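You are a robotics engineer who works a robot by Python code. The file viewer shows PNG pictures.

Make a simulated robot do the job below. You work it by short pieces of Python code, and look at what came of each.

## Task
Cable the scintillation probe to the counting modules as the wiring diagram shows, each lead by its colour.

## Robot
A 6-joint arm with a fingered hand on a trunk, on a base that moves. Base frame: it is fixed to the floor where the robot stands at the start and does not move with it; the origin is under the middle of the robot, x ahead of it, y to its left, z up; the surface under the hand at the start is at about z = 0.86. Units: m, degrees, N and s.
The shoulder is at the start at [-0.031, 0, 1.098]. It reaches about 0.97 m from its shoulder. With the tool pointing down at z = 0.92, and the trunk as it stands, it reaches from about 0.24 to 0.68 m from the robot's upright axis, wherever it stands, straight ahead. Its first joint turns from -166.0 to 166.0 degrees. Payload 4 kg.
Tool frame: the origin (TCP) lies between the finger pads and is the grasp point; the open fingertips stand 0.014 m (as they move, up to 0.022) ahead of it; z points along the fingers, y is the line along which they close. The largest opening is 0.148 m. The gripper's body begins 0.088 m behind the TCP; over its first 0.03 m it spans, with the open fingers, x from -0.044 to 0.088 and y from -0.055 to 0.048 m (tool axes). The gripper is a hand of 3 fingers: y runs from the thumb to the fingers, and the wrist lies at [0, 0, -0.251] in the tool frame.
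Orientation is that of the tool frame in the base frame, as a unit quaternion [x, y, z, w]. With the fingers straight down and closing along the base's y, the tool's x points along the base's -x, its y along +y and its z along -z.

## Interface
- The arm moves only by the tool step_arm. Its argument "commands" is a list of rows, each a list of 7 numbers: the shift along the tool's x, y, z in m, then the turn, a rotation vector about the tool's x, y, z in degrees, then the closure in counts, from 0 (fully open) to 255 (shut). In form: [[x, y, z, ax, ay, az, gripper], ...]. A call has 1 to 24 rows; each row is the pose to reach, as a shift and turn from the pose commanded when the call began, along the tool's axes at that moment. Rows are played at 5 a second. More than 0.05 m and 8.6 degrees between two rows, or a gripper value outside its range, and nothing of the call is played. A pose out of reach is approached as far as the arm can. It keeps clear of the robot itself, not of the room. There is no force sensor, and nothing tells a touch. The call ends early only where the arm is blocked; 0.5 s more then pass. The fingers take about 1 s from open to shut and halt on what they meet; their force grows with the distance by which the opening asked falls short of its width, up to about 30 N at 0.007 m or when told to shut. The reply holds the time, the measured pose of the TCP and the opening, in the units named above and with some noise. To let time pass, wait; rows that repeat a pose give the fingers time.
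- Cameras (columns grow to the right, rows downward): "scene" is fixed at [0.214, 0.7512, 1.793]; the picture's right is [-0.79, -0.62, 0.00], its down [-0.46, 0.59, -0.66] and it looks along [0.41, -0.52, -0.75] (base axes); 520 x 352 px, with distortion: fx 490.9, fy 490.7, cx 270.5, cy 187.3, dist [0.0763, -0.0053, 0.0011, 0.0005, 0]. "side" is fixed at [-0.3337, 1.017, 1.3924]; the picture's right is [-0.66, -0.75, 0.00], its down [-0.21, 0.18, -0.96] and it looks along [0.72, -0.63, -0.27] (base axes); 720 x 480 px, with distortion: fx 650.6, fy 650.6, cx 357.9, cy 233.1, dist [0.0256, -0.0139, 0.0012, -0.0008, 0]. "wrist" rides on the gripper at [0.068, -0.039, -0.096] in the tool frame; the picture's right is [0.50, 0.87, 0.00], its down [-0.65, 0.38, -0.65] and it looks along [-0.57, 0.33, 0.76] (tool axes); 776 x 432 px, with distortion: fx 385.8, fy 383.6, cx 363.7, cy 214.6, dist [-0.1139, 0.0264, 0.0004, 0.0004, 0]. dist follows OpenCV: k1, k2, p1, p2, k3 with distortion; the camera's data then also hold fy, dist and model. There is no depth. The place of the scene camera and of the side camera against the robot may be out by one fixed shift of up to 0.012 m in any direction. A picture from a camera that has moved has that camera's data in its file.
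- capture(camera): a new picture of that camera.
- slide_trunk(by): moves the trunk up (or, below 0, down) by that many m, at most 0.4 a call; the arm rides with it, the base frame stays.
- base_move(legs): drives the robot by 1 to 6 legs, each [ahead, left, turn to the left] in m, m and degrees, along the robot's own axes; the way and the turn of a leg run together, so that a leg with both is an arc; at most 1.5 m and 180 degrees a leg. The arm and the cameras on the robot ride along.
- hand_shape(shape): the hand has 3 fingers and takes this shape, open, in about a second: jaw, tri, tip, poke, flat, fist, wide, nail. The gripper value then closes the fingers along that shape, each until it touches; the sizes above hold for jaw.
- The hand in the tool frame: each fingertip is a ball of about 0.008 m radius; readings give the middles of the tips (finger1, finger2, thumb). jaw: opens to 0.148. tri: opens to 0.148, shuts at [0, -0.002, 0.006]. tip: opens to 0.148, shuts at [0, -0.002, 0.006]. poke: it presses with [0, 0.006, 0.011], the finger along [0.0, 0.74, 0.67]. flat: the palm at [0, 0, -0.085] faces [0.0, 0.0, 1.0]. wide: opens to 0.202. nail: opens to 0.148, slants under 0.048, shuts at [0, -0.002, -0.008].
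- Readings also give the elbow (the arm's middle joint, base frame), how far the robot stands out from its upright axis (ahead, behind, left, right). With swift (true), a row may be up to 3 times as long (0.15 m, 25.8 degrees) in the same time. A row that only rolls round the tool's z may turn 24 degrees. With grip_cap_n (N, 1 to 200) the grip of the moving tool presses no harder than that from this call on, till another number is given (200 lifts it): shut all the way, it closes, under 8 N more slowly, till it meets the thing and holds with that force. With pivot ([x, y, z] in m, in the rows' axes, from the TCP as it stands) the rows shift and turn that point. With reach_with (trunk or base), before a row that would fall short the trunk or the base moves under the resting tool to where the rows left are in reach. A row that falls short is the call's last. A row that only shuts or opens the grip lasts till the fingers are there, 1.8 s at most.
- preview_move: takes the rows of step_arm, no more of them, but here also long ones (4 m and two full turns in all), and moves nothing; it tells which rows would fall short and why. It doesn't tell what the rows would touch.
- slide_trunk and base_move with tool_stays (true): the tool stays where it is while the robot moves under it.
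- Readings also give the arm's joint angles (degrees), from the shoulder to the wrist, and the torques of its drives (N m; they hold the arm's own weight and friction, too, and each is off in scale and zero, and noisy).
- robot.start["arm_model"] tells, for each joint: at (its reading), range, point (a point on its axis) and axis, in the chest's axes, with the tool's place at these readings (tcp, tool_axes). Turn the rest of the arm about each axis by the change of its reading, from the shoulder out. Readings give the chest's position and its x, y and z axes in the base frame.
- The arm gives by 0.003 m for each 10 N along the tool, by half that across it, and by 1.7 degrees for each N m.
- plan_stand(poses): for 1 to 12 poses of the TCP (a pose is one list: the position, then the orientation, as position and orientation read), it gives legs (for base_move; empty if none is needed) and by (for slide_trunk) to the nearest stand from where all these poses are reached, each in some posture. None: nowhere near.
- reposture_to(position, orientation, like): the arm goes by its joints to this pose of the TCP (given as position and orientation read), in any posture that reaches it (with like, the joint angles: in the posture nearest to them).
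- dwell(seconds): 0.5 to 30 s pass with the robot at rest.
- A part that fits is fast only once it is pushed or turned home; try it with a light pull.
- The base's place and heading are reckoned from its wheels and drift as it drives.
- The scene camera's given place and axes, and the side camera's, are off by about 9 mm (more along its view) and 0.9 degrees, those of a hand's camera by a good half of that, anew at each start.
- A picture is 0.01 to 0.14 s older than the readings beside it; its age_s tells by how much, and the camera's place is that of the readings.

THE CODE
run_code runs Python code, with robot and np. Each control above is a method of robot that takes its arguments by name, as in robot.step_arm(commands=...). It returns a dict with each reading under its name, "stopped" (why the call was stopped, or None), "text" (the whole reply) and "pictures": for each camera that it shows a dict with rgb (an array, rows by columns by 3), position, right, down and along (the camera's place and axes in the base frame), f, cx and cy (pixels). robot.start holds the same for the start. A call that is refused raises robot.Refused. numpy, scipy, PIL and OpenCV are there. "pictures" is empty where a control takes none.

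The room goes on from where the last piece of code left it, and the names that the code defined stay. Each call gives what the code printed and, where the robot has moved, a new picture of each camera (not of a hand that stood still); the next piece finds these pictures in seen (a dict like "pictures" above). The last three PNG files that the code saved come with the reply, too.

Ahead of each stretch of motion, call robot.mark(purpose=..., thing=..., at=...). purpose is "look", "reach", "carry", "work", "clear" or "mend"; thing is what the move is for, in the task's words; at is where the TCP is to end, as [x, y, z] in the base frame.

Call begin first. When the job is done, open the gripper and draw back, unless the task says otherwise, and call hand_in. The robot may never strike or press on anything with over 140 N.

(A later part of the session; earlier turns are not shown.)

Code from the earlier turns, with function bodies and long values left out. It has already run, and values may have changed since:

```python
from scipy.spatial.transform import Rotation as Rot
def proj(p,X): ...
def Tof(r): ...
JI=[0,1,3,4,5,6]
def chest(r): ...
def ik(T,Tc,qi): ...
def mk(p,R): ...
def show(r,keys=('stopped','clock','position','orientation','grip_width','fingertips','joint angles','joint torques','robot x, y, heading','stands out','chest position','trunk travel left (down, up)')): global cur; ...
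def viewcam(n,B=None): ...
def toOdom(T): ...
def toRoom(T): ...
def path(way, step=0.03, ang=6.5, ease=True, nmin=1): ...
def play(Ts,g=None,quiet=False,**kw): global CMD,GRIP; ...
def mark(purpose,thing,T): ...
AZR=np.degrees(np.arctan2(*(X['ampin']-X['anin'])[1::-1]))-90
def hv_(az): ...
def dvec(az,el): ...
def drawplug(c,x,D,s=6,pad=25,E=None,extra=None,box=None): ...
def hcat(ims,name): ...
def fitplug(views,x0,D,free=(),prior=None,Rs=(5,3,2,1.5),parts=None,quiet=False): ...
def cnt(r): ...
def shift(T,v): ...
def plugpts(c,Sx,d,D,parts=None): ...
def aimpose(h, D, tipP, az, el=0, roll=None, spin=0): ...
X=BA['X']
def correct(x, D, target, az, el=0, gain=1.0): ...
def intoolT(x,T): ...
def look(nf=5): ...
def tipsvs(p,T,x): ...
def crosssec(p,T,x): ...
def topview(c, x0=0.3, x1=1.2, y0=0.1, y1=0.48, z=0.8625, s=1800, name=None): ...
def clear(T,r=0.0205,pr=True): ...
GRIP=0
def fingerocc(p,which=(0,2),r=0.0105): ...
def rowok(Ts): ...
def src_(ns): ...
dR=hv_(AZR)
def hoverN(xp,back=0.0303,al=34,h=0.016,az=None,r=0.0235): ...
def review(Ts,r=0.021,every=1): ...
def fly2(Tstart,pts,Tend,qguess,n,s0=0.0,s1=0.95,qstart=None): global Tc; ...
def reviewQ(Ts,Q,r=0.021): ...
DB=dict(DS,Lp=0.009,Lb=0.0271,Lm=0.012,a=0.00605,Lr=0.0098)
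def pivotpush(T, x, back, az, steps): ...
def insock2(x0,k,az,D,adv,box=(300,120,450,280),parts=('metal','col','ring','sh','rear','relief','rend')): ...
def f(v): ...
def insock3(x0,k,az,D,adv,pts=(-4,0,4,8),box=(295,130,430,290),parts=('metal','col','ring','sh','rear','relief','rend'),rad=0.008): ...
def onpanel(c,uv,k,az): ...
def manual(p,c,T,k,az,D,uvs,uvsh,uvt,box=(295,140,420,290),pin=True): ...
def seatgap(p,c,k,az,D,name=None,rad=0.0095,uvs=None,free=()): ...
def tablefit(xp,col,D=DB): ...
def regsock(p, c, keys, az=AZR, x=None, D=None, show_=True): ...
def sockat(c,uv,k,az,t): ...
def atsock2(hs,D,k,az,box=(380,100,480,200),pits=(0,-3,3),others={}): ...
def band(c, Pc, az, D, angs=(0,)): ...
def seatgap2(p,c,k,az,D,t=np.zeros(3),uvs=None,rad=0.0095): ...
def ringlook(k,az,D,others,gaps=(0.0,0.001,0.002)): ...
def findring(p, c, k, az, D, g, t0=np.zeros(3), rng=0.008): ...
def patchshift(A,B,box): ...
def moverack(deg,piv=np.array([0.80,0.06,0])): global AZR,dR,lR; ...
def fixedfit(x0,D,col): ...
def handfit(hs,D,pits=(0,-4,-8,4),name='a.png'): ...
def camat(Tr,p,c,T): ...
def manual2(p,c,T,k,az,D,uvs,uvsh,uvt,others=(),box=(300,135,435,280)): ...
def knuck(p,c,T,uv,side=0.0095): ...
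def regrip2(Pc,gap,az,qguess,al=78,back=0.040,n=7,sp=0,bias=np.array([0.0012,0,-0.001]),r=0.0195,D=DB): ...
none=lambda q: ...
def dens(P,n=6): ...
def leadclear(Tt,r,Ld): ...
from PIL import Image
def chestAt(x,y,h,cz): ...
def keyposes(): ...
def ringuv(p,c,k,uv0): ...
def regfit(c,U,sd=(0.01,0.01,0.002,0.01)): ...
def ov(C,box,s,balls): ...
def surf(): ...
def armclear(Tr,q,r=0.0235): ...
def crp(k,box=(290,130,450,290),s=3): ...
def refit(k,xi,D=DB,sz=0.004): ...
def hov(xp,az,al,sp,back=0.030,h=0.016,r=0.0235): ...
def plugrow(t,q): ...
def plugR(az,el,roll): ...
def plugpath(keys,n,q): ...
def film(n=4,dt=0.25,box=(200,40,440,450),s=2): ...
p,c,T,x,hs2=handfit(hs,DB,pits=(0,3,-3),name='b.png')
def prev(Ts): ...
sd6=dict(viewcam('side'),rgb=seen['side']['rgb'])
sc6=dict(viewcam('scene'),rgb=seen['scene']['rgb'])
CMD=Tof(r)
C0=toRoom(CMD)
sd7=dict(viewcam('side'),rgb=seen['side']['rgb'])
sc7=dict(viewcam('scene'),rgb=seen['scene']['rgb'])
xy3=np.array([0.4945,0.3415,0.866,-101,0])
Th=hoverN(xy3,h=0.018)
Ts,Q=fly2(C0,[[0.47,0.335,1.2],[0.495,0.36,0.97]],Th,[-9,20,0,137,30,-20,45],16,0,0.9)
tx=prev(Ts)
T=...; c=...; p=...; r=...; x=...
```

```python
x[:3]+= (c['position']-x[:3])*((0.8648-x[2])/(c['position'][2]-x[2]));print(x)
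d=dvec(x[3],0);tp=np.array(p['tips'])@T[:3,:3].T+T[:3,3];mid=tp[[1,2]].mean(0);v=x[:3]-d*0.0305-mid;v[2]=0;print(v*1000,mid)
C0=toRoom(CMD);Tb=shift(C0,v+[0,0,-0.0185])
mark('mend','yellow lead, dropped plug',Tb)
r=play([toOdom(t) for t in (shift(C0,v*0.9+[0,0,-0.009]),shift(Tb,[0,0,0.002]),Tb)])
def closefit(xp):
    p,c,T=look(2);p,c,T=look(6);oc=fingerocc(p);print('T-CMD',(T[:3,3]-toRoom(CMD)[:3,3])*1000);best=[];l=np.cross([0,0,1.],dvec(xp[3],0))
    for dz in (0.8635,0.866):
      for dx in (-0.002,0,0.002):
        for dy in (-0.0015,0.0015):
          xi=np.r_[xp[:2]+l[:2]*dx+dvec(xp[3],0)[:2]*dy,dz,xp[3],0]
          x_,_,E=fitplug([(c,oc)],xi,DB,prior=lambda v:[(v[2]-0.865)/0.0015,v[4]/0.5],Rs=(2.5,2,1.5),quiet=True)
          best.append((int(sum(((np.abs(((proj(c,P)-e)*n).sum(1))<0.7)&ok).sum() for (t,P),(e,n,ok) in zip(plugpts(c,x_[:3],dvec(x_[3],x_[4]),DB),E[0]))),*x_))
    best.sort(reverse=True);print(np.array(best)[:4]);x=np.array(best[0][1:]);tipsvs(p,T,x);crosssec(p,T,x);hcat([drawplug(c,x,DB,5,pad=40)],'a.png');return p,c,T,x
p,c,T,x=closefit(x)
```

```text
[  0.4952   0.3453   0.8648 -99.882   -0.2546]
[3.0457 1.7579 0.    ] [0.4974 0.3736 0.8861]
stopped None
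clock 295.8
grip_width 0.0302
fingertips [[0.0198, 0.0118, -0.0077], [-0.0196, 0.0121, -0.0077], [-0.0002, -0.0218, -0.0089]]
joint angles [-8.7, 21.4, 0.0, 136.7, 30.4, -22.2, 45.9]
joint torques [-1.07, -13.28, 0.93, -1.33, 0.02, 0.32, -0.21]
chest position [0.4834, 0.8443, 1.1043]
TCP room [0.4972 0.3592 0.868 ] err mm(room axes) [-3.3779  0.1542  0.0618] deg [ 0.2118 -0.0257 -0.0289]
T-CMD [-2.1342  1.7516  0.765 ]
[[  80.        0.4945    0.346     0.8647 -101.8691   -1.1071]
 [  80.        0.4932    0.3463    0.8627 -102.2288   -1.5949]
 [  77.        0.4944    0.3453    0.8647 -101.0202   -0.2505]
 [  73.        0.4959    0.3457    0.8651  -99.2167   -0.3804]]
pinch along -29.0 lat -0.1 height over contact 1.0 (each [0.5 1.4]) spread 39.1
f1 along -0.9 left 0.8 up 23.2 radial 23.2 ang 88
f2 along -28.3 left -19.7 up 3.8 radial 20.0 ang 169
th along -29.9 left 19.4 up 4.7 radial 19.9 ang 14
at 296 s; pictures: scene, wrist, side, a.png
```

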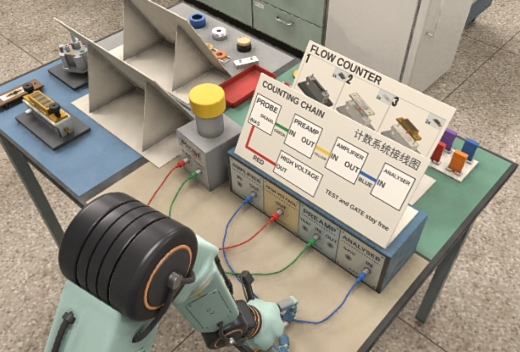

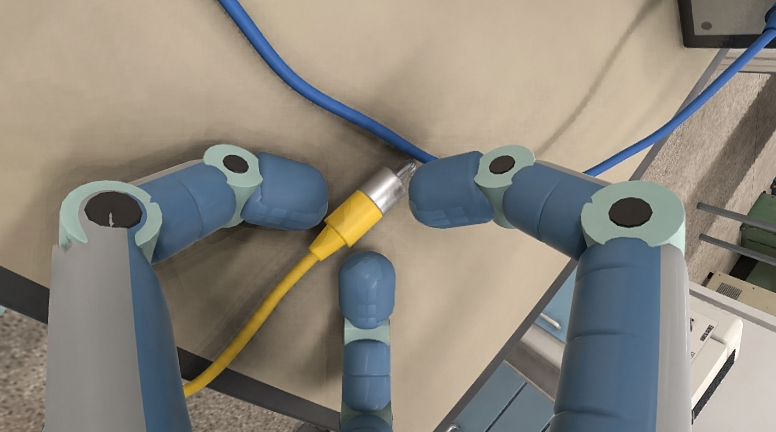

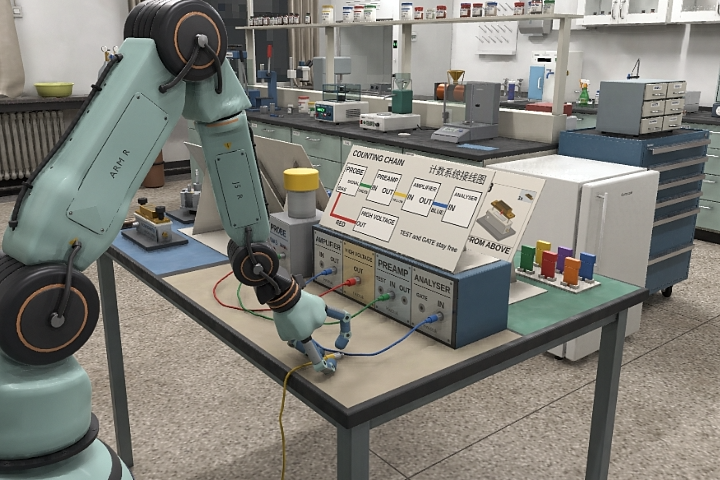

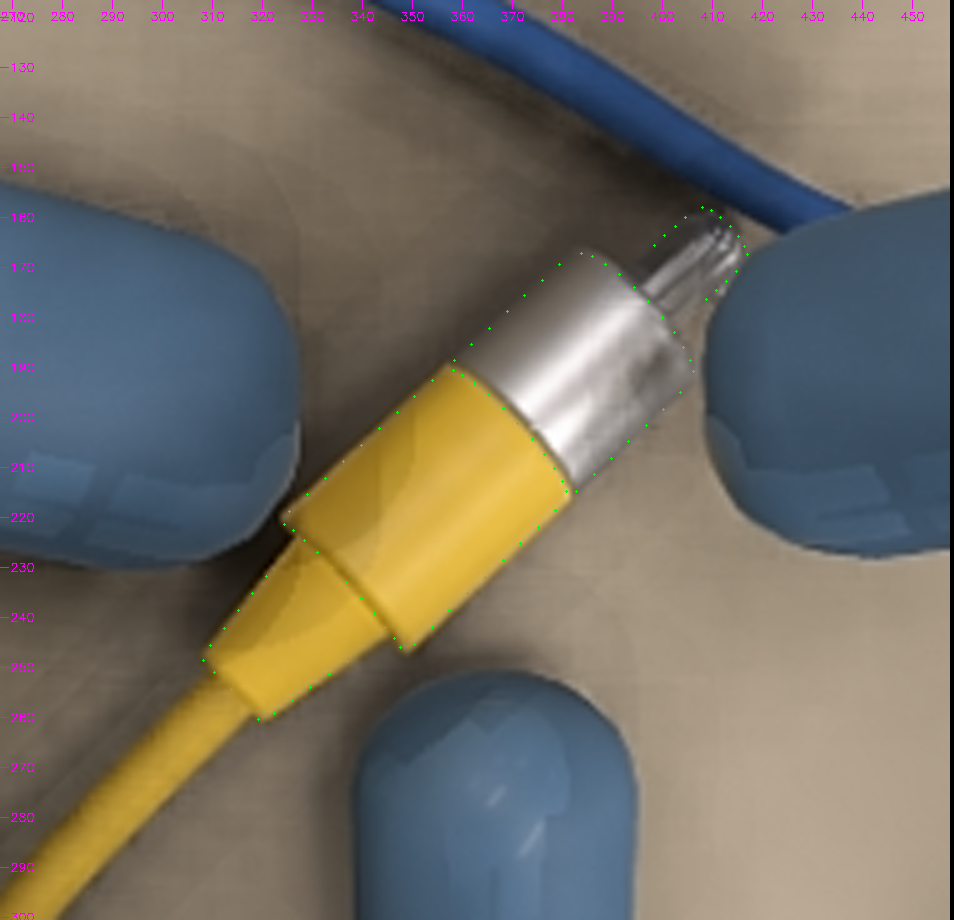

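```python
Tb=shift(toRoom(CMD),-dvec(x[3],0)*0.001)
r=play([toOdom(t) for t in (shift(Tb,[0,0,-0.0014]),shift(Tb,[0,0,-0.0028]),shift(Tb,[0,0,-0.0041]),shift(Tb,[0,0,-0.0041]))],[GRIP,cnt(0.017),cnt(0.0115),cnt(0.0105)],grip_cap_n=5)
p,c,T=look(2);p,c,T=look(6);print('T-CMD',(T[:3,3]-toRoom(CMD)[:3,3])*1000);tp=np.array(p['tips']);print(np.hypot(tp[:,0],tp[:,1]),(tp@T[:3,:3].T+T[:3,3])[:,2])
Image.fromarray(np.hstack([crp(k) for k in ('w164','w190','w222',c['name'])])).save('a.png')
```

```text
stopped None
clock 297.1
grip_width 0.0166
fingertips [[0.0109, 0.0055, -0.0106], [-0.0107, 0.0071, -0.01], [-0.0004, -0.0158, -0.0098]]
joint angles [-8.8, 21.7, 0.0, 136.9, 29.3, -22.8, 47.4]
joint torques [0.62, -11.57, 0.98, -0.49, 0.31, 0.2, -0.35]
chest position [0.4838, 0.8444, 1.1043]
TCP room [0.4987 0.3587 0.8656] err mm(room axes) [-2.1501 -1.3392  1.7618] deg [0.2874 0.1    0.2736]
T-CMD [-0.7329  1.3092  1.3554]
[0.0122 0.0128 0.0158] [0.8808 0.8702 0.8688]
at 297 s; pictures: scene, wrist, side, a.png
```

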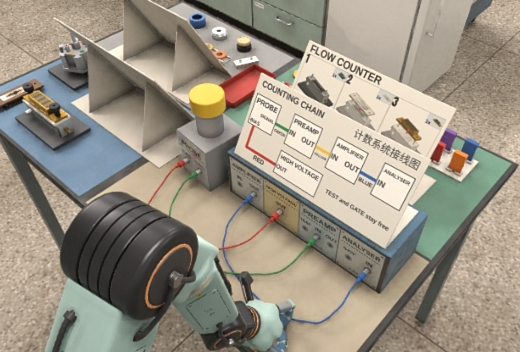

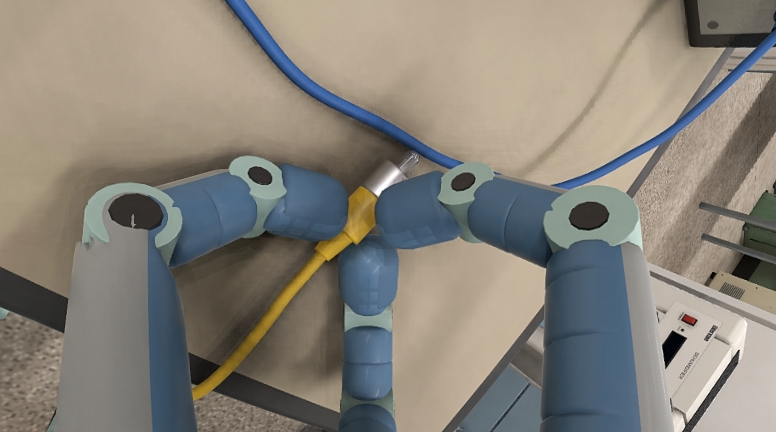

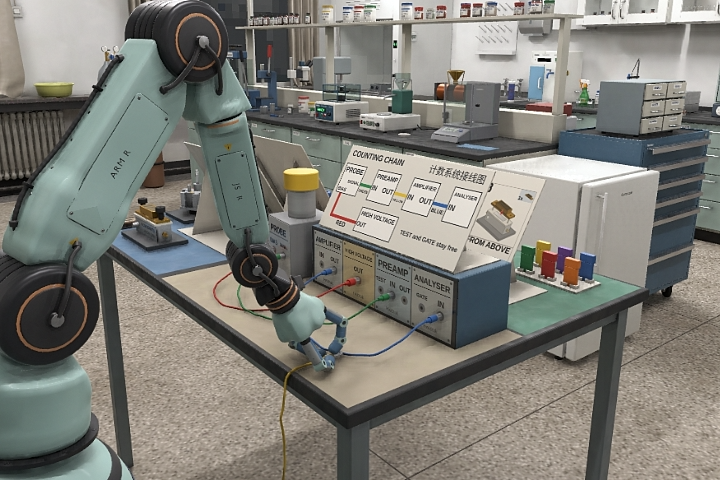

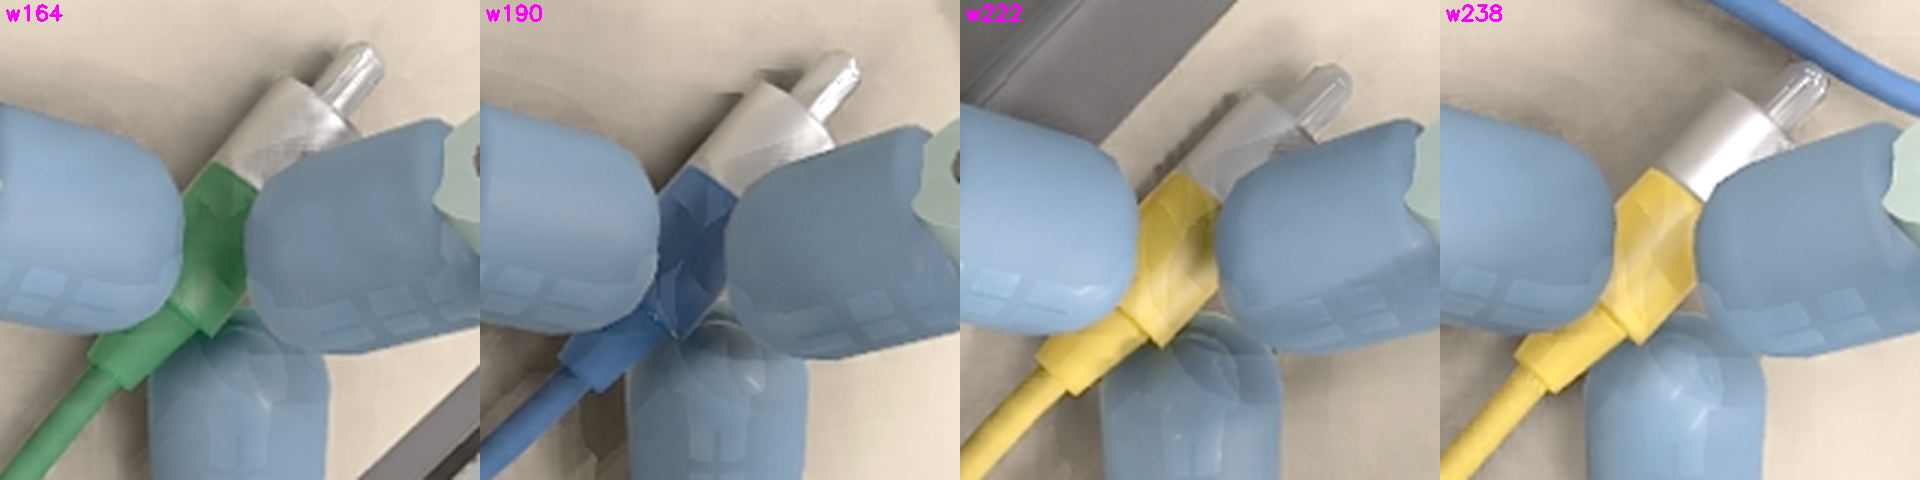

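```python
C0=toRoom(CMD)
rows=[shift(C0,np.array(v)*1e-3) for v in ([0,0,3.5],[0,0,8],[0,-1,13],[0,-4,20],[0,-10,27])]
mark('carry','yellow lead, first plug',rows[-1])
r=play([toOdom(t) for t in rows])
p,c,T,x,hs=handfit(hs2,DB,pits=(0,-4,-8))
```

```text
stopped None
clock 298.5
grip_width 0.0145
fingertips [[0.0103, 0.0063, -0.0106], [-0.0116, 0.0074, -0.0087], [0.0003, -0.0147, -0.0092]]
joint angles [-9.0, 18.4, 0.0, 135.5, 37.4, -19.2, 38.6]
joint torques [-1.73, -16.53, 1.04, -3.76, -0.03, -0.75, -0.02]
chest position [0.4834, 0.844, 1.1043]
TCP room [0.4993 0.3499 0.89  ] err mm(room axes) [-1.5217 -0.1173 -0.8382] deg [-0.1777  0.2141 -0.2863]
[56, 52, 50, 49, 35, 35, 35, 34, 31] [   0.4965    0.3348    0.8877 -101.2631   -1.7417]
f1 along -13.2 left -0.4 up 16.8 radial 16.8 ang 91
f2 along -27.0 left -12.4 up 4.5 radial 13.2 ang 160
th along -28.0 left 12.6 up 4.3 radial 13.4 ang 19
(array([0.0112, 0.0064, 0.0107]), array([0.6978, 0.4104, 0.587 ])) 35.9446393301048
at 299 s; pictures: scene, wrist, side, a.png
```

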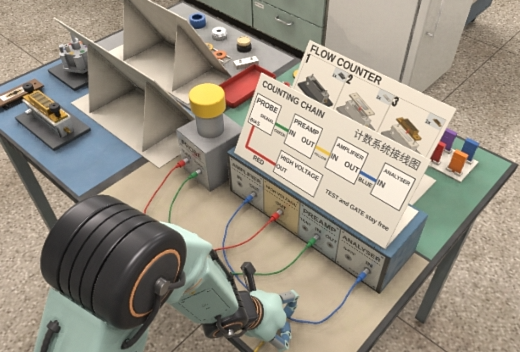

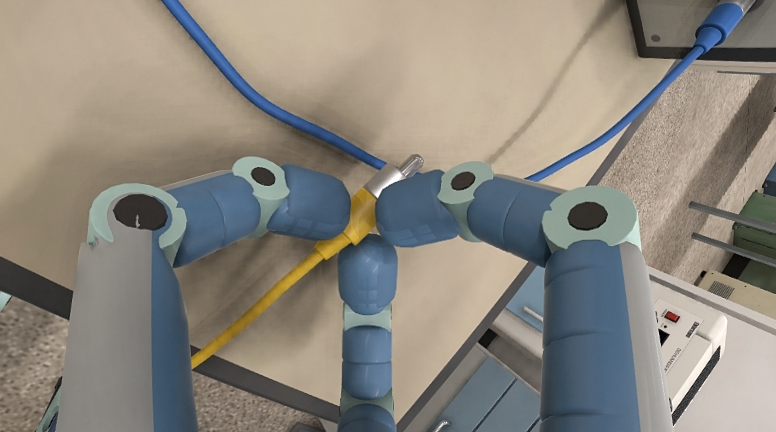

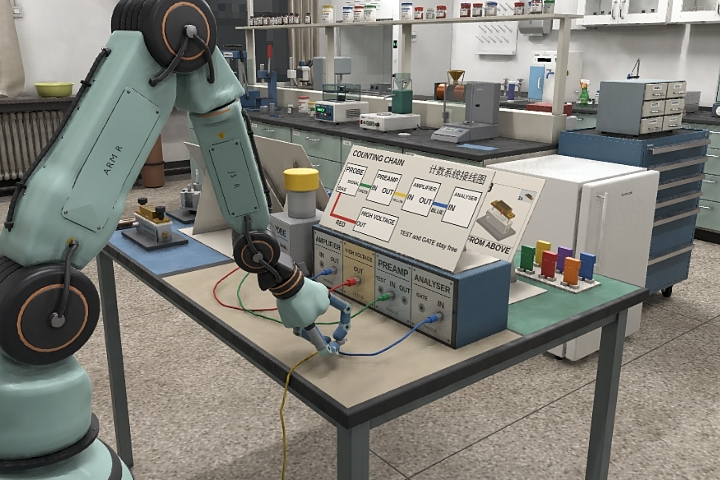

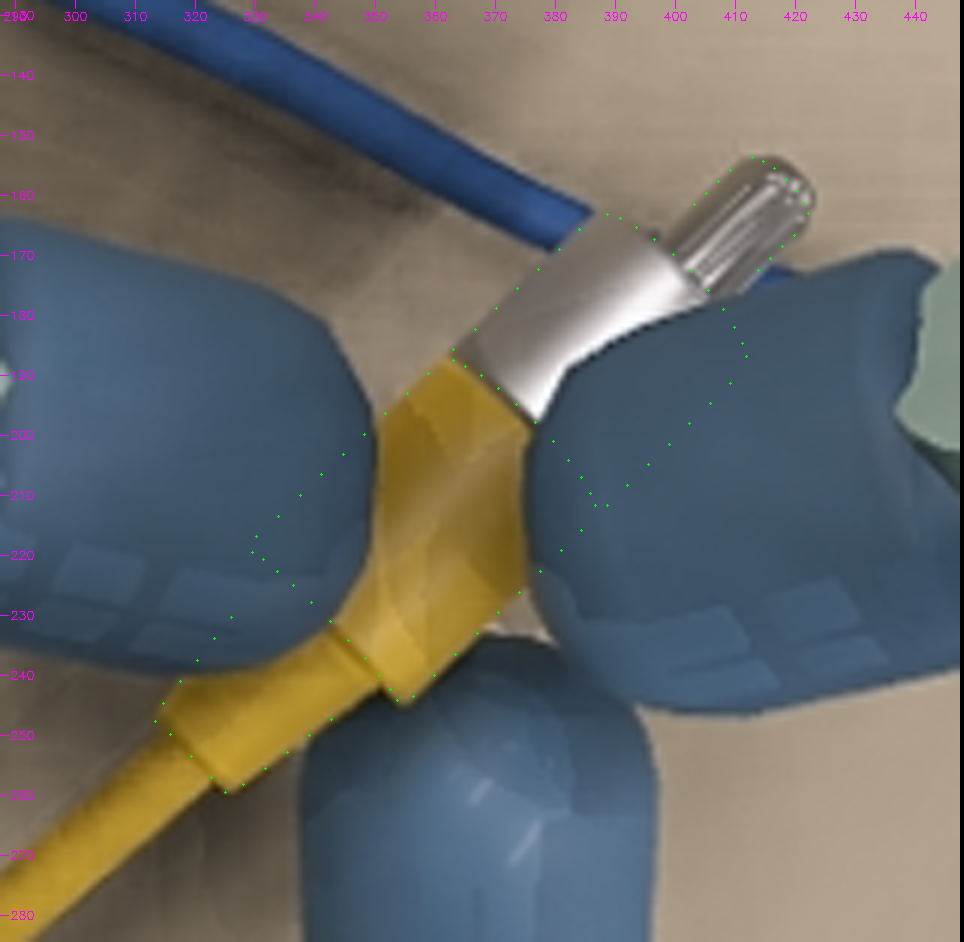

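```python
def airpose(P,az,al,r=0.0235):
    # hanging plug, nose down: tool leans al from straight down along az, top finger underneath; P = middle of the two side tips
    z=hv_(az)*np.sin(np.radians(al))+np.array([0,0,-np.cos(np.radians(al))]);u=np.array([0,0,-1.])-z*(-z[2]);u/=np.linalg.norm(u)
    A=np.stack([[0,0,1.],hv_(30),np.cross([0,0,1.],hv_(30))],1);R=np.stack([z,u,np.cross(z,u)],1)@A.T
    return mk(np.array(P)-R@(-0.5*r*hv_(30)+[0,0,-0.008]),R)
Tc=chest(cur);ims=None
for xh in (0.52,0.68,0.79):
  for az in ((-150,180) if xh<0.6 else (0,-30,-60)):
    Tp=airpose([xh,0.446-0.057*(xh-0.47)+0.004,0.56],az,42);sol=[]
    for qg in ([-20,90,0,90,90,60,-100],[-20,90,0,90,-90,-60,80],[-20,90,0,90,0,-60,-100],[-20,90,0,90,0,-60,170]):
        q,e=ik(toOdom(Tp),Tc,qg);q[4]=(q[4]+180)%360-180;q[6]=(q[6]+180)%360-180;sol.append(tuple(np.round(q[JI]).astype(int).tolist()))
    Po=toOdom(Tp);ps=robot.plan_stand(poses=[list(map(float,np.r_[Po[:3,3],Rot.from_matrix(Po[:3,:3]).as_quat()]))])
    print(xh,az,set(sol),ps['text'].replace('\n',' ')[:200])
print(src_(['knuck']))
```

```text
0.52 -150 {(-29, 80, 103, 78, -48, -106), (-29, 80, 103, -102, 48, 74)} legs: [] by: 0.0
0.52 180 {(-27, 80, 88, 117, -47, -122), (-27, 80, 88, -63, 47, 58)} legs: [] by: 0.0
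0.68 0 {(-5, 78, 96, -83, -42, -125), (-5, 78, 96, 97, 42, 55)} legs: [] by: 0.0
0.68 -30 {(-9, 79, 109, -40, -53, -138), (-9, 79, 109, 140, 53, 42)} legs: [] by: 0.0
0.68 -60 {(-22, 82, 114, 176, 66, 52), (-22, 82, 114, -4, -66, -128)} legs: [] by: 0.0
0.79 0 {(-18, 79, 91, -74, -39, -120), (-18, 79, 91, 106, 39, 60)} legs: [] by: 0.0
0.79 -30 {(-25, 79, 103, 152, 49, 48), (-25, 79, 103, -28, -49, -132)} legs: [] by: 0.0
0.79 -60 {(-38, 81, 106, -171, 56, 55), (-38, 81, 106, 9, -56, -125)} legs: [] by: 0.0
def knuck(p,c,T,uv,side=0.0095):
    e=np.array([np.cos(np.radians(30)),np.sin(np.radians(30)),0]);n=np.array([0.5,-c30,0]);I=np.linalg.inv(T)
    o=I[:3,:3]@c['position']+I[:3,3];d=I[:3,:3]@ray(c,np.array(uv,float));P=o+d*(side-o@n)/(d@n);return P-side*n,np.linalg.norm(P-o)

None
at 299 s; pictures: scene, wrist, side
```

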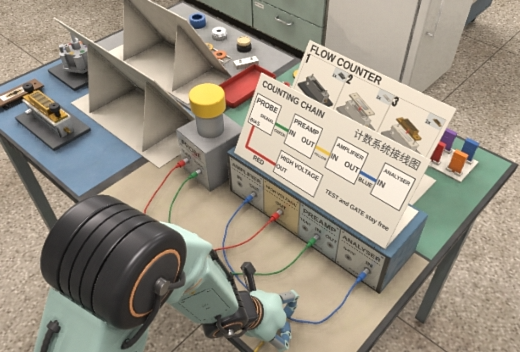

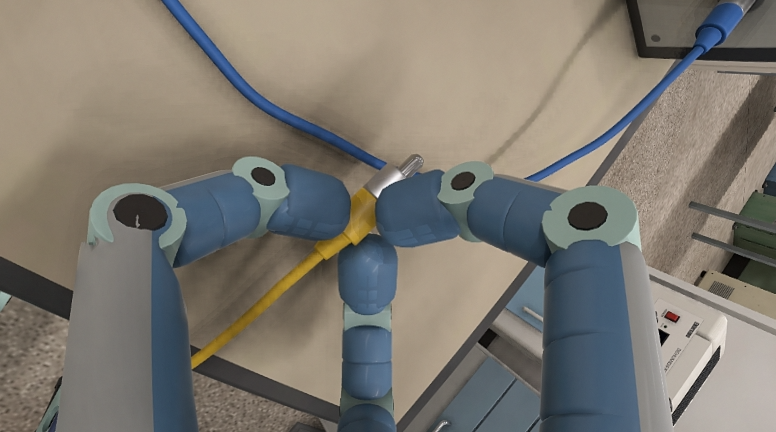

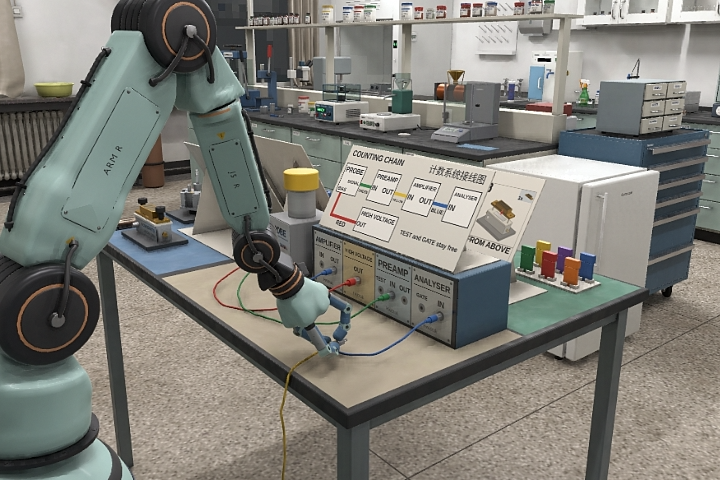

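```python
Ta=aimpose(hs,DB,X['ampin']-dR*0.011,AZR,el=5);C0=toRoom(CMD)
Ts,Q=fly2(C0,[[0.53,0.31,0.935],[0.68,0.265,0.96],[0.785,0.23,0.943],Ta[:3,3]-dR*0.016+[0,0,0.006]],Ta,[-35,44,0,82,115,-30,-30],18,0,0.9)
reviewQ(Ts,Q,0.014);rowok(Ts);tx=prev(Ts);print(tx)
BL2=np.array([[0.7507,0.15,0.914],[0.752,0.185,0.914],[0.751,0.235,0.904],[0.735,0.29,0.882],[0.68,0.325,0.868]])
print([round(leadclear(toRoom(t),0.014,BL2)*1e3) for t in Ts])
```

```text
[0.504 0.343 0.9  ] [-10.  18. 135.  40. -19.  36.] az -101 al 35  {}
[0.514 0.327 0.918] [-11.  16. 133.  45. -20.  32.] az -101 al 38  {}
[0.525 0.314 0.932] [-13.  16. 131.  49. -20.  28.] az -100 al 40  {}
[0.54  0.304 0.939] [-15.  16. 130.  54. -21.  24.] az -100 al 41  {}
[0.558 0.296 0.945] [-17.  17. 128.  59. -22.  20.] az -99 al 41  {}
[0.581 0.29  0.95 ] [-20.  17. 126.  63. -22.  16.] az -98 al 42  {}
[0.605 0.284 0.954] [-23.  18. 124.  68. -23.  11.] az -97 al 42  {}
[0.63  0.278 0.957] [-25.  19. 121.  73. -24.   7.] az -96 al 42  {}
[0.655 0.272 0.959] [-28.  20. 118.  77. -24.   3.] az -95 al 42  {}
[0.679 0.265 0.96 ] [-30.  22. 115.  82. -25.  -1.] az -94 al 42  {}
[0.702 0.259 0.959] [-32.  24. 112.  87. -26.  -5.] az -93 al 42  {}
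[0.728 0.253 0.957] [-34.  26. 108.  91. -26. -10.] az -93 al 42  {}
[0.752 0.246 0.953] [-36.  29. 104.  96. -27. -14.] az -92 al 41  {}
[0.773 0.238 0.948] [-37.  31. 100. 100. -27. -18.] az -91 al 41  {}
[0.787 0.228 0.941] [-37.  34.  96. 105. -28. -22.] az -91 al 40  {}
[0.799 0.21  0.928] [-37.  38.  91. 109. -29. -25.] az -92 al 40  {}
[0.802 0.19  0.916] [-36.  41.  86. 109. -29. -25.] az -92 al 40  {'rack': (24.0, 69.4)}
[0.801 0.179 0.913] [-36.  42.  84. 109. -29. -25.] az -92 al 41  {'probe': (42.6, 19.4), 'rack': (14.0, 59.3), 'card': (23.9, 66.6)}
max turn 2.5 max step 0.026 rows 18
every row is in reach
[130, 124, 119, 111, 102, 93, 87, 82, 76, 67, 58, 50, 45, 37, 31, 20, 11, 7]
at 299 s; pictures: scene, wrist, side
```

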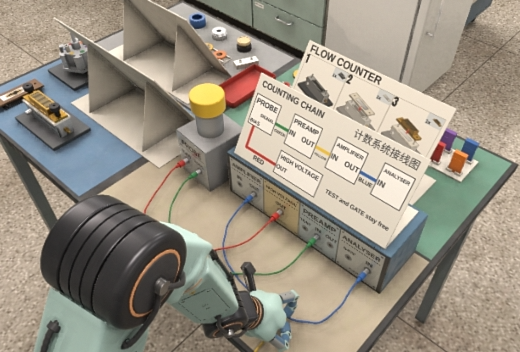

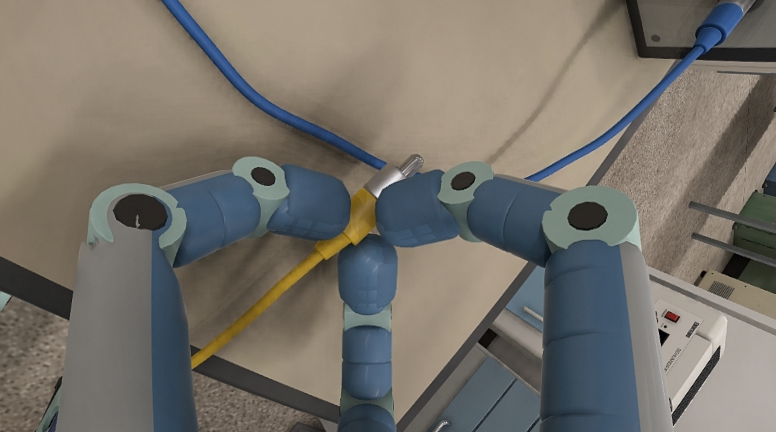

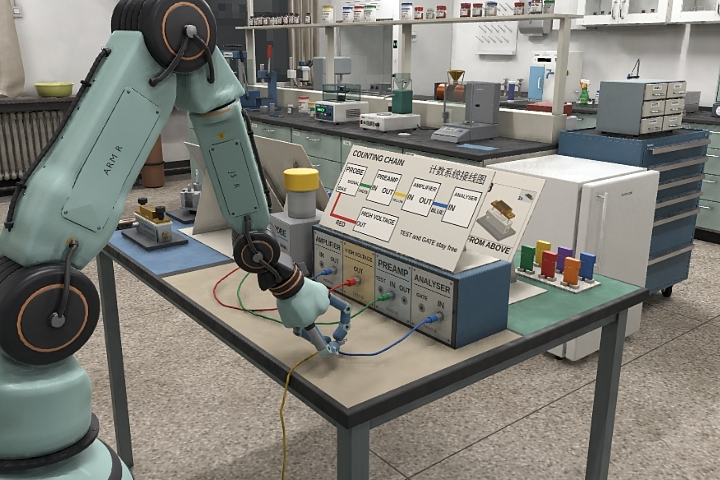

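```python
mark('carry','yellow lead, first plug',Ta);r=play(Ts)
p,c,T,x,Pc=atsock2(hs,DB,'ampin',AZR,others=())
```

```text
stopped None
clock 302.5
grip_width 0.013
fingertips [[0.0112, 0.0058, -0.0093], [-0.0111, 0.0076, -0.0087], [0.0003, -0.014, -0.0088]]
joint angles [-35.3, 42.4, 0.0, 84.4, 108.4, -28.1, -25.7]
joint torques [-2.96, -26.81, 1.09, -5.7, -0.24, 0.09, -0.03]
chest position [0.4834, 0.844, 1.1043]
TCP room [0.7988 0.1787 0.9104] err mm(room axes) [-2.5484 -0.8075 -2.3894] deg [ 0.0908 -0.0454 -0.3762]
[53, 49, 38, 38, 38, 37, 36, 35, 34]
f1 along -13.5 left -0.3 up 16.4 radial 16.4 ang 91
f2 along -28.3 left -12.0 up 4.3 radial 12.7 ang 160
th along -27.2 left 12.4 up 3.7 radial 13.0 ang 17
ampin [433.9981 135.2619] [ 0.3194 -0.0153 -2.0103] r 9.18081943559693 0.01
plane as read:
tip rel socket mm: depth -10.75 lateral(left+) 1.29 up -1.24 | yaw 4.60 pitch 1.74
plane by ring size:
tip rel socket mm: depth -9.60 lateral(left+) 0.14 up -2.84 | yaw 4.60 pitch 1.74
tip rel socket mm: depth -9.45 lateral(left+) -0.46 up -3.66 | yaw 4.10 pitch 1.03
tip rel socket mm: depth -9.32 lateral(left+) -1.88 up -2.42 | yaw 2.82 pitch 4.15
T-CMD [-0.9146  0.2793 -1.6792]
at 303 s; pictures: scene, wrist, side, a.png
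```

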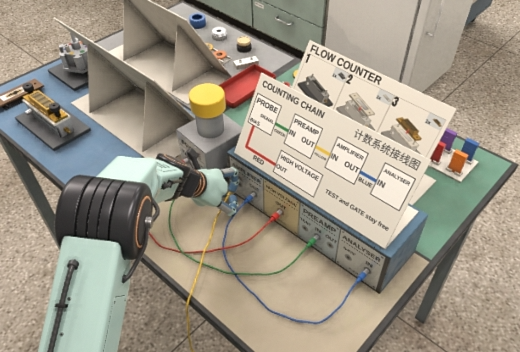

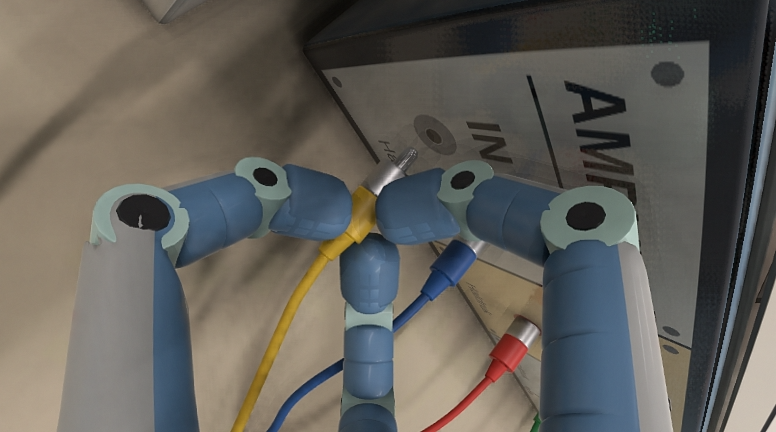

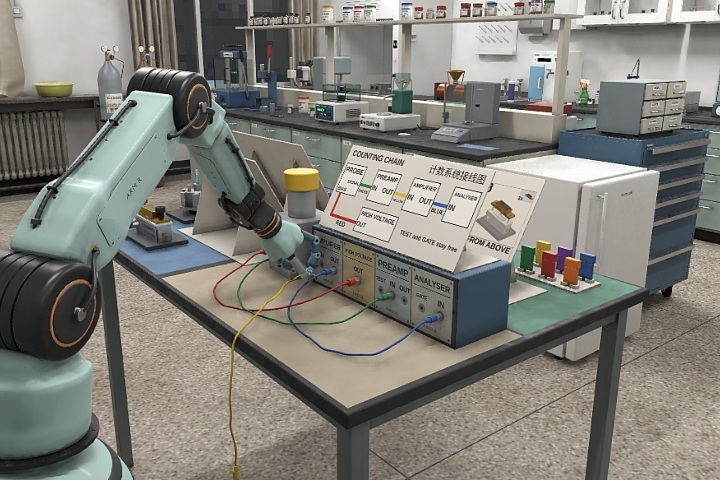

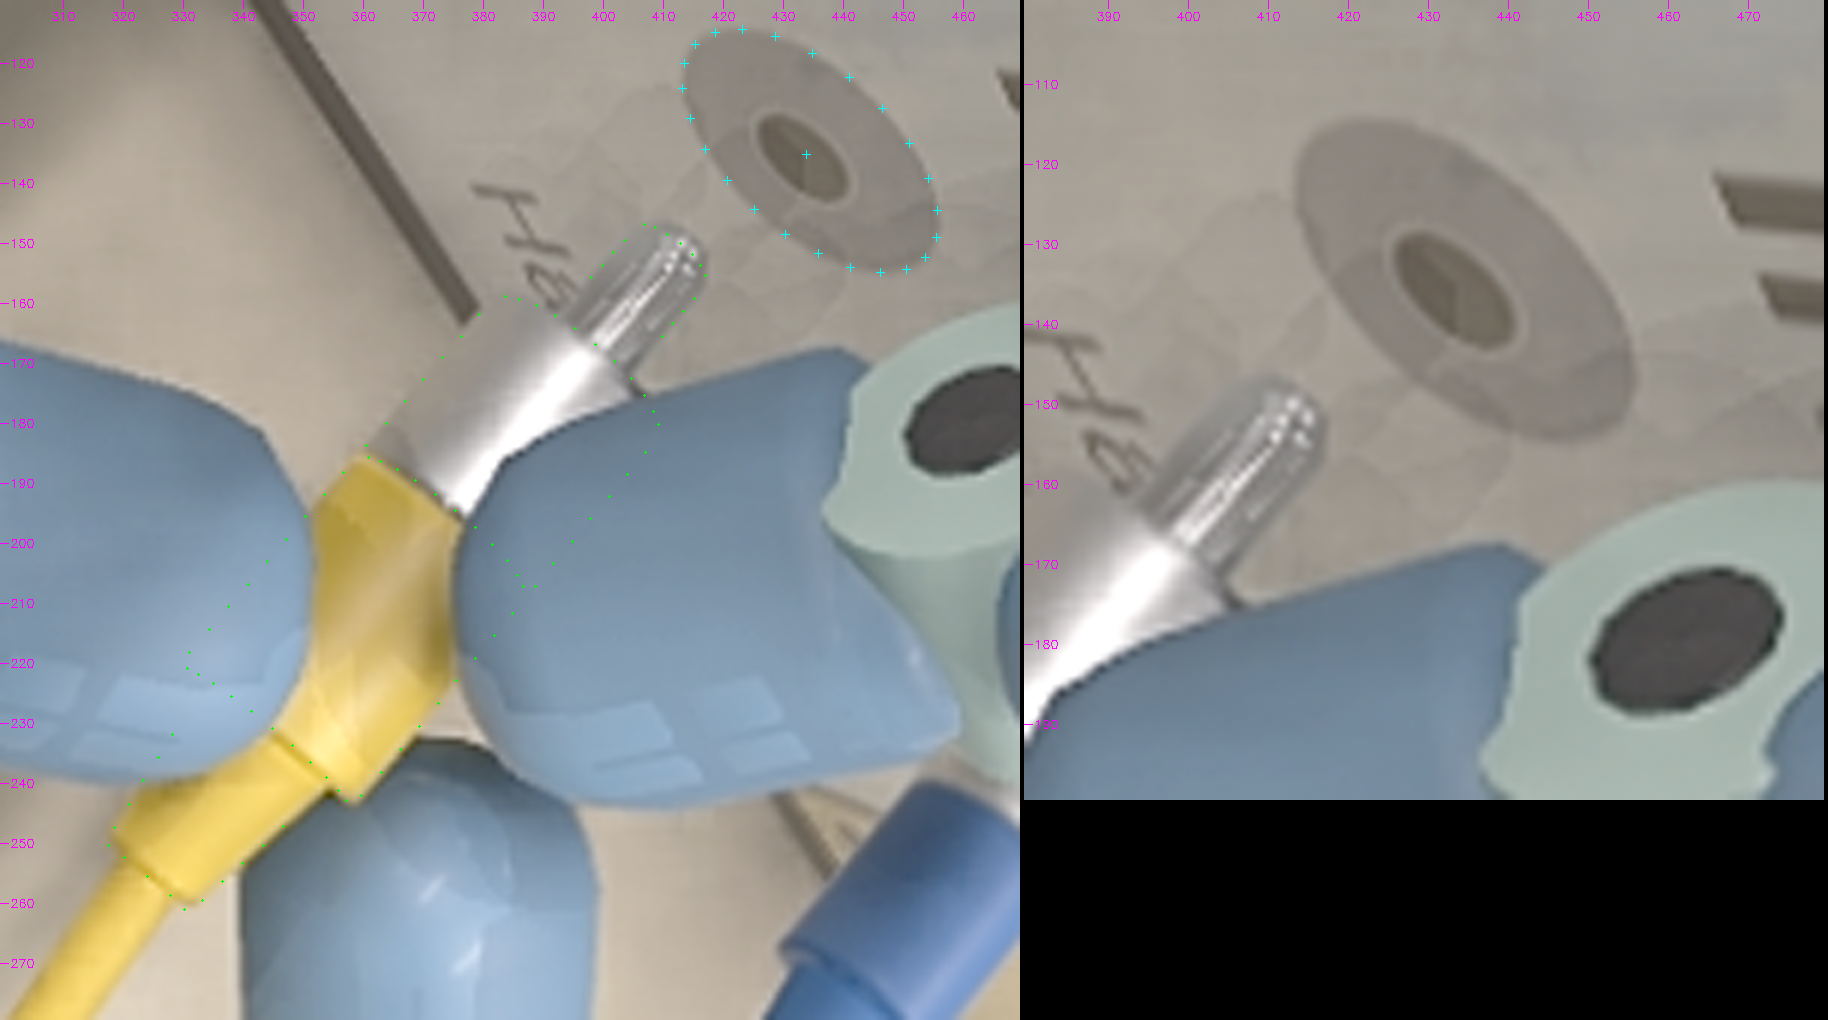

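```python
hs=intoolT(x,T);Tn=correct(x,DB,Pc-dR*0.0018,AZR,el=4.5);clear(Tn,0.013);print(round(leadclear(Tn,0.014,BL2)*1e3))
mark('work','yellow plug into AMPLIFIER IN',Tn)
r=play(path([Tn],step=0.004,ang=2,nmin=3))
p,c,T,x,Pc=atsock2(hs,DB,'ampin',AZR,others=())
```

```text
{'probe': (33.2, 11.6), 'rack': (8.8, 53.5), 'card': (19.8, 63.0)}
9
stopped None
clock 304.5
grip_width 0.0129
fingertips [[0.0112, 0.0058, -0.0093], [-0.0111, 0.0076, -0.0087], [0.0003, -0.014, -0.0088]]
joint angles [-36.6, 44.0, 0.0, 82.5, 104.2, -32.7, -17.4]
joint torques [-3.26, -26.1, 1.05, -5.61, -0.3, -0.17, -0.07]
chest position [0.4834, 0.8439, 1.1043]
TCP room [0.8005 0.1715 0.9139] err mm(room axes) [-2.4776 -0.2676 -0.4729] deg [-0.1289  0.1322 -0.1504]
[55, 55, 55, 54, 54, 54, 52, 49, 43]
f1 along -13.8 left -0.4 up 16.6 radial 16.6 ang 91
f2 along -28.7 left -11.8 up 4.4 radial 12.5 ang 160
th along -27.1 left 12.6 up 3.8 radial 13.2 ang 17
ampin [415.2731 145.2539] [ 0.2293 -0.011  -1.0645] r 9.116340479760405 0.03
plane as read:
tip rel socket mm: depth -3.41 lateral(left+) 0.86 up 0.53 | yaw 1.31 pitch 4.14
plane by ring size:
tip rel socket mm: depth -2.82 lateral(left+) 0.17 up -0.39 | yaw 1.31 pitch 4.14
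tip rel socket mm: depth -2.88 lateral(left+) -0.16 up -0.80 | yaw 0.63 pitch 3.30
tip rel socket mm: depth -2.91 lateral(left+) -0.35 up -1.02 | yaw 0.23 pitch 2.83
T-CMD [-1.8645  0.931  -1.485 ]
at 305 s; pictures: scene, wrist, side, a.png
```

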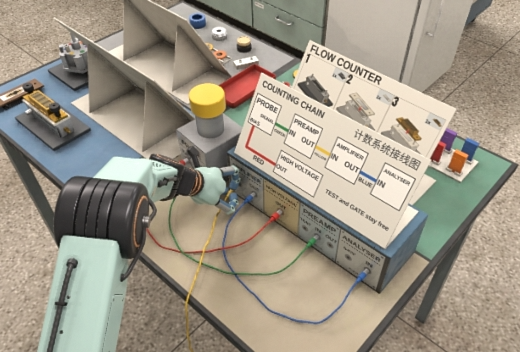

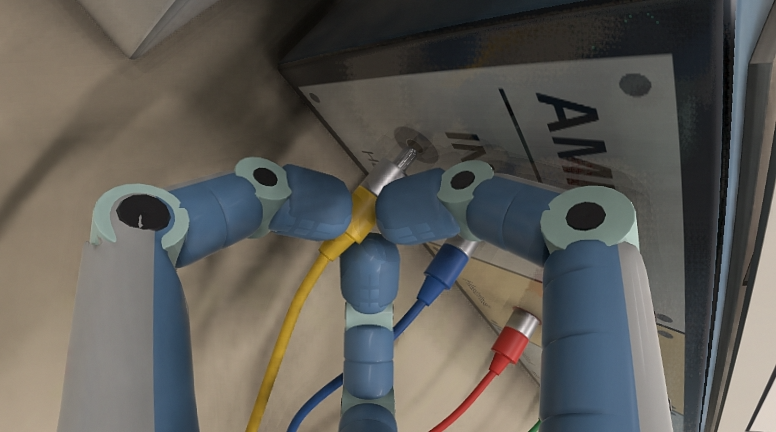

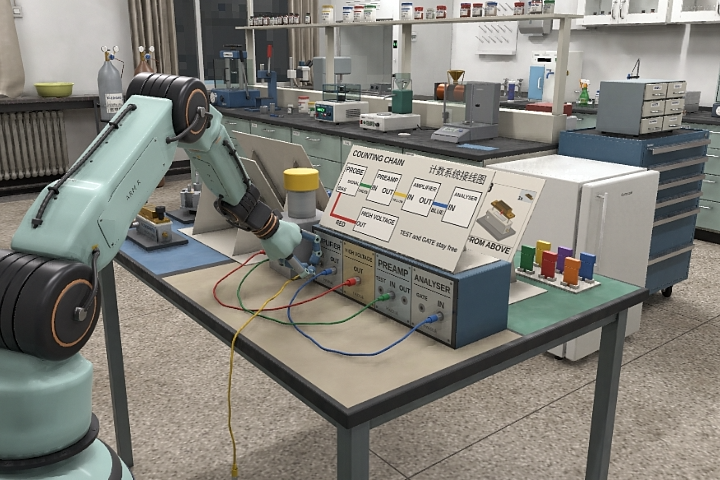

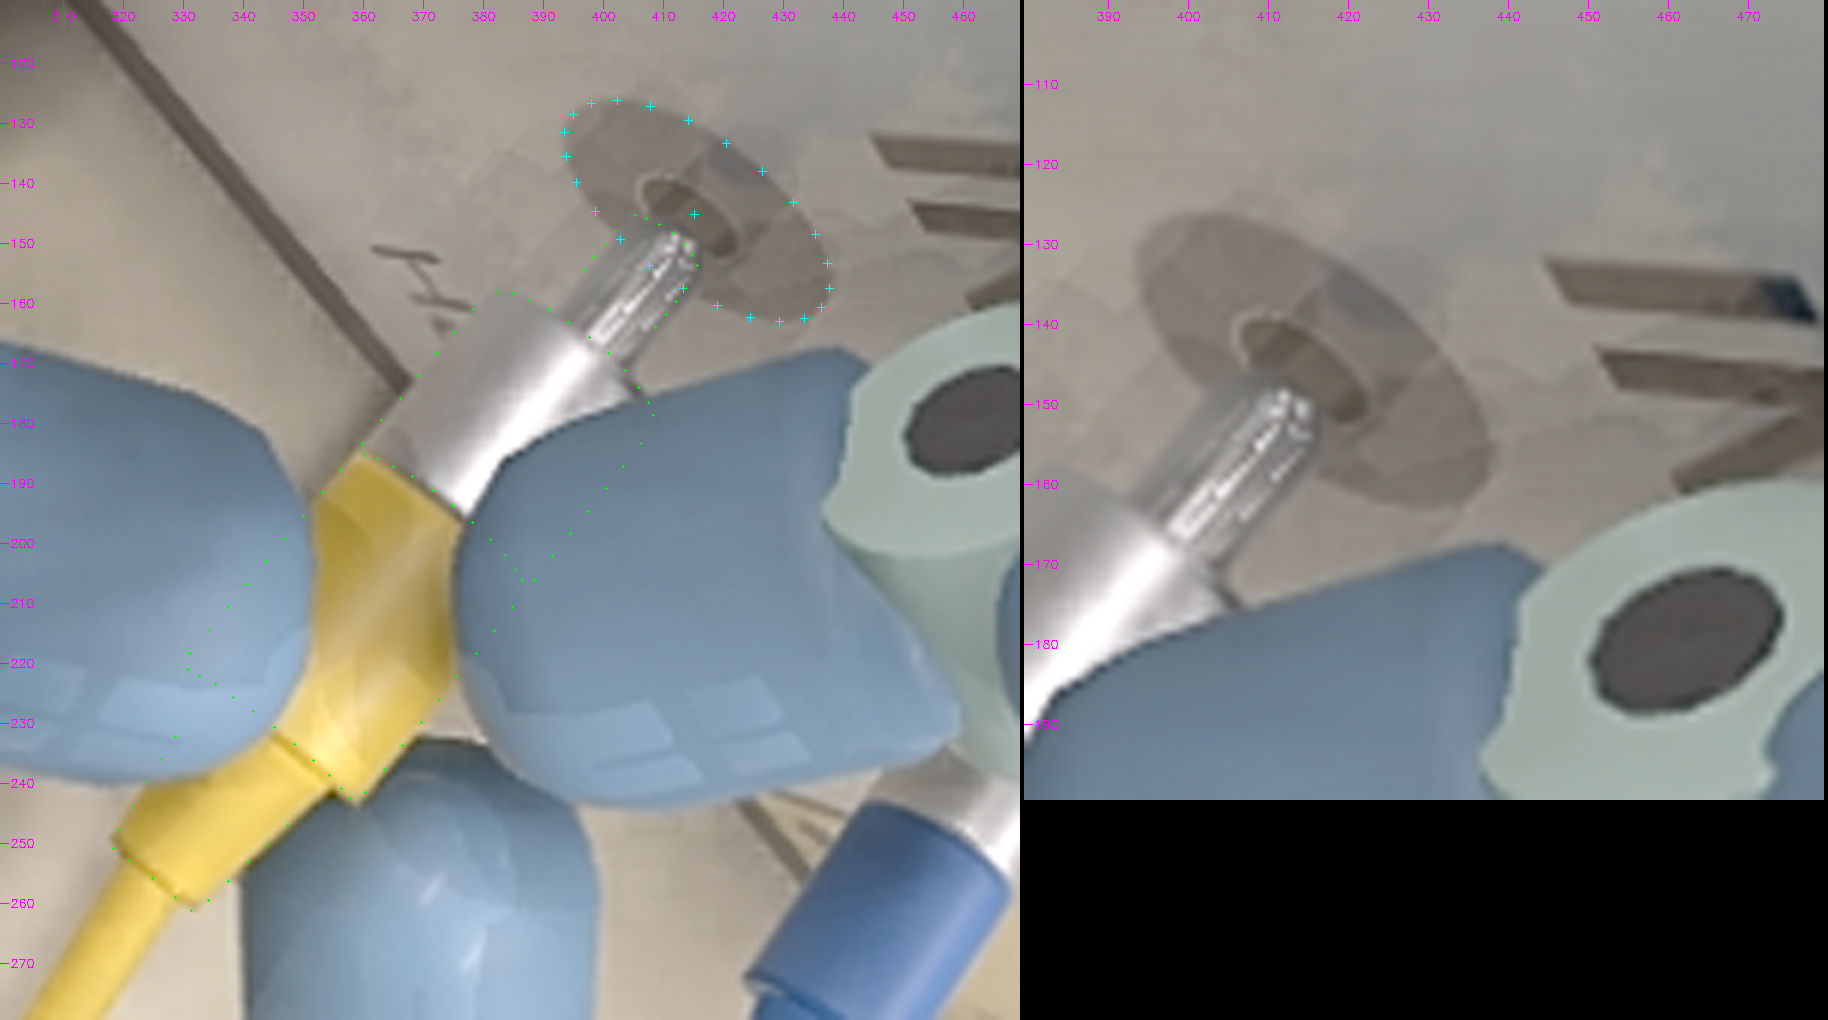

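```python
hs=intoolT(x,T);C0=shift(toRoom(CMD),[0,0,0.0006]);Pc_amp=Pc.copy()
mark('work','yellow plug into AMPLIFIER IN',shift(C0,dR*0.011))
r=play([toOdom(shift(C0,dR*s)) for s in (0.0013,0.0028,0.0042)])
p,c,T,x,Pc=atsock2(hs,DB,'ampin',AZR,others=())
```

```text
stopped None
clock 305.5
grip_width 0.013
fingertips [[0.0112, 0.0058, -0.0093], [-0.0111, 0.0076, -0.0087], [0.0003, -0.014, -0.0088]]
joint angles [-36.3, 44.4, 0.0, 81.5, 105.2, -32.6, -18.8]
joint torques [-2.77, -26.4, 1.03, -6.26, -0.35, -0.07, -0.09]
chest position [0.4833, 0.844, 1.1043]
TCP room [0.8001 0.1675 0.915 ] err mm(room axes) [-2.6407 -0.0015  0.0271] deg [-0.1289  0.1322 -0.1504]
[39, 35, 35, 35, 33, 29, 29, 27, 26]
f1 along -11.5 left -3.1 up 12.8 radial 13.1 ang 104
f2 along -27.9 left -13.7 up 1.9 radial 13.8 ang 172
th along -25.2 left 10.6 up 1.0 radial 10.6 ang 6
ampin [403.994 154.224] [-0.1529  0.0073 -1.8458] r 9.104534304181573 0.03
plane as read:
tip rel socket mm: depth -0.58 lateral(left+) 4.33 up 7.59 | yaw 4.33 pitch 8.81
plane by ring size:
tip rel socket mm: depth -0.11 lateral(left+) 3.73 up 6.78 | yaw 4.33 pitch 8.81
tip rel socket mm: depth 0.81 lateral(left+) 2.98 up 5.08 | yaw 5.22 pitch 8.58
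tip rel socket mm: depth 1.00 lateral(left+) 2.91 up 4.58 | yaw 5.37 pitch 8.03
T-CMD [-2.5987  0.3769 -1.2481]
at 306 s; pictures: scene, wrist, side, a.png
```

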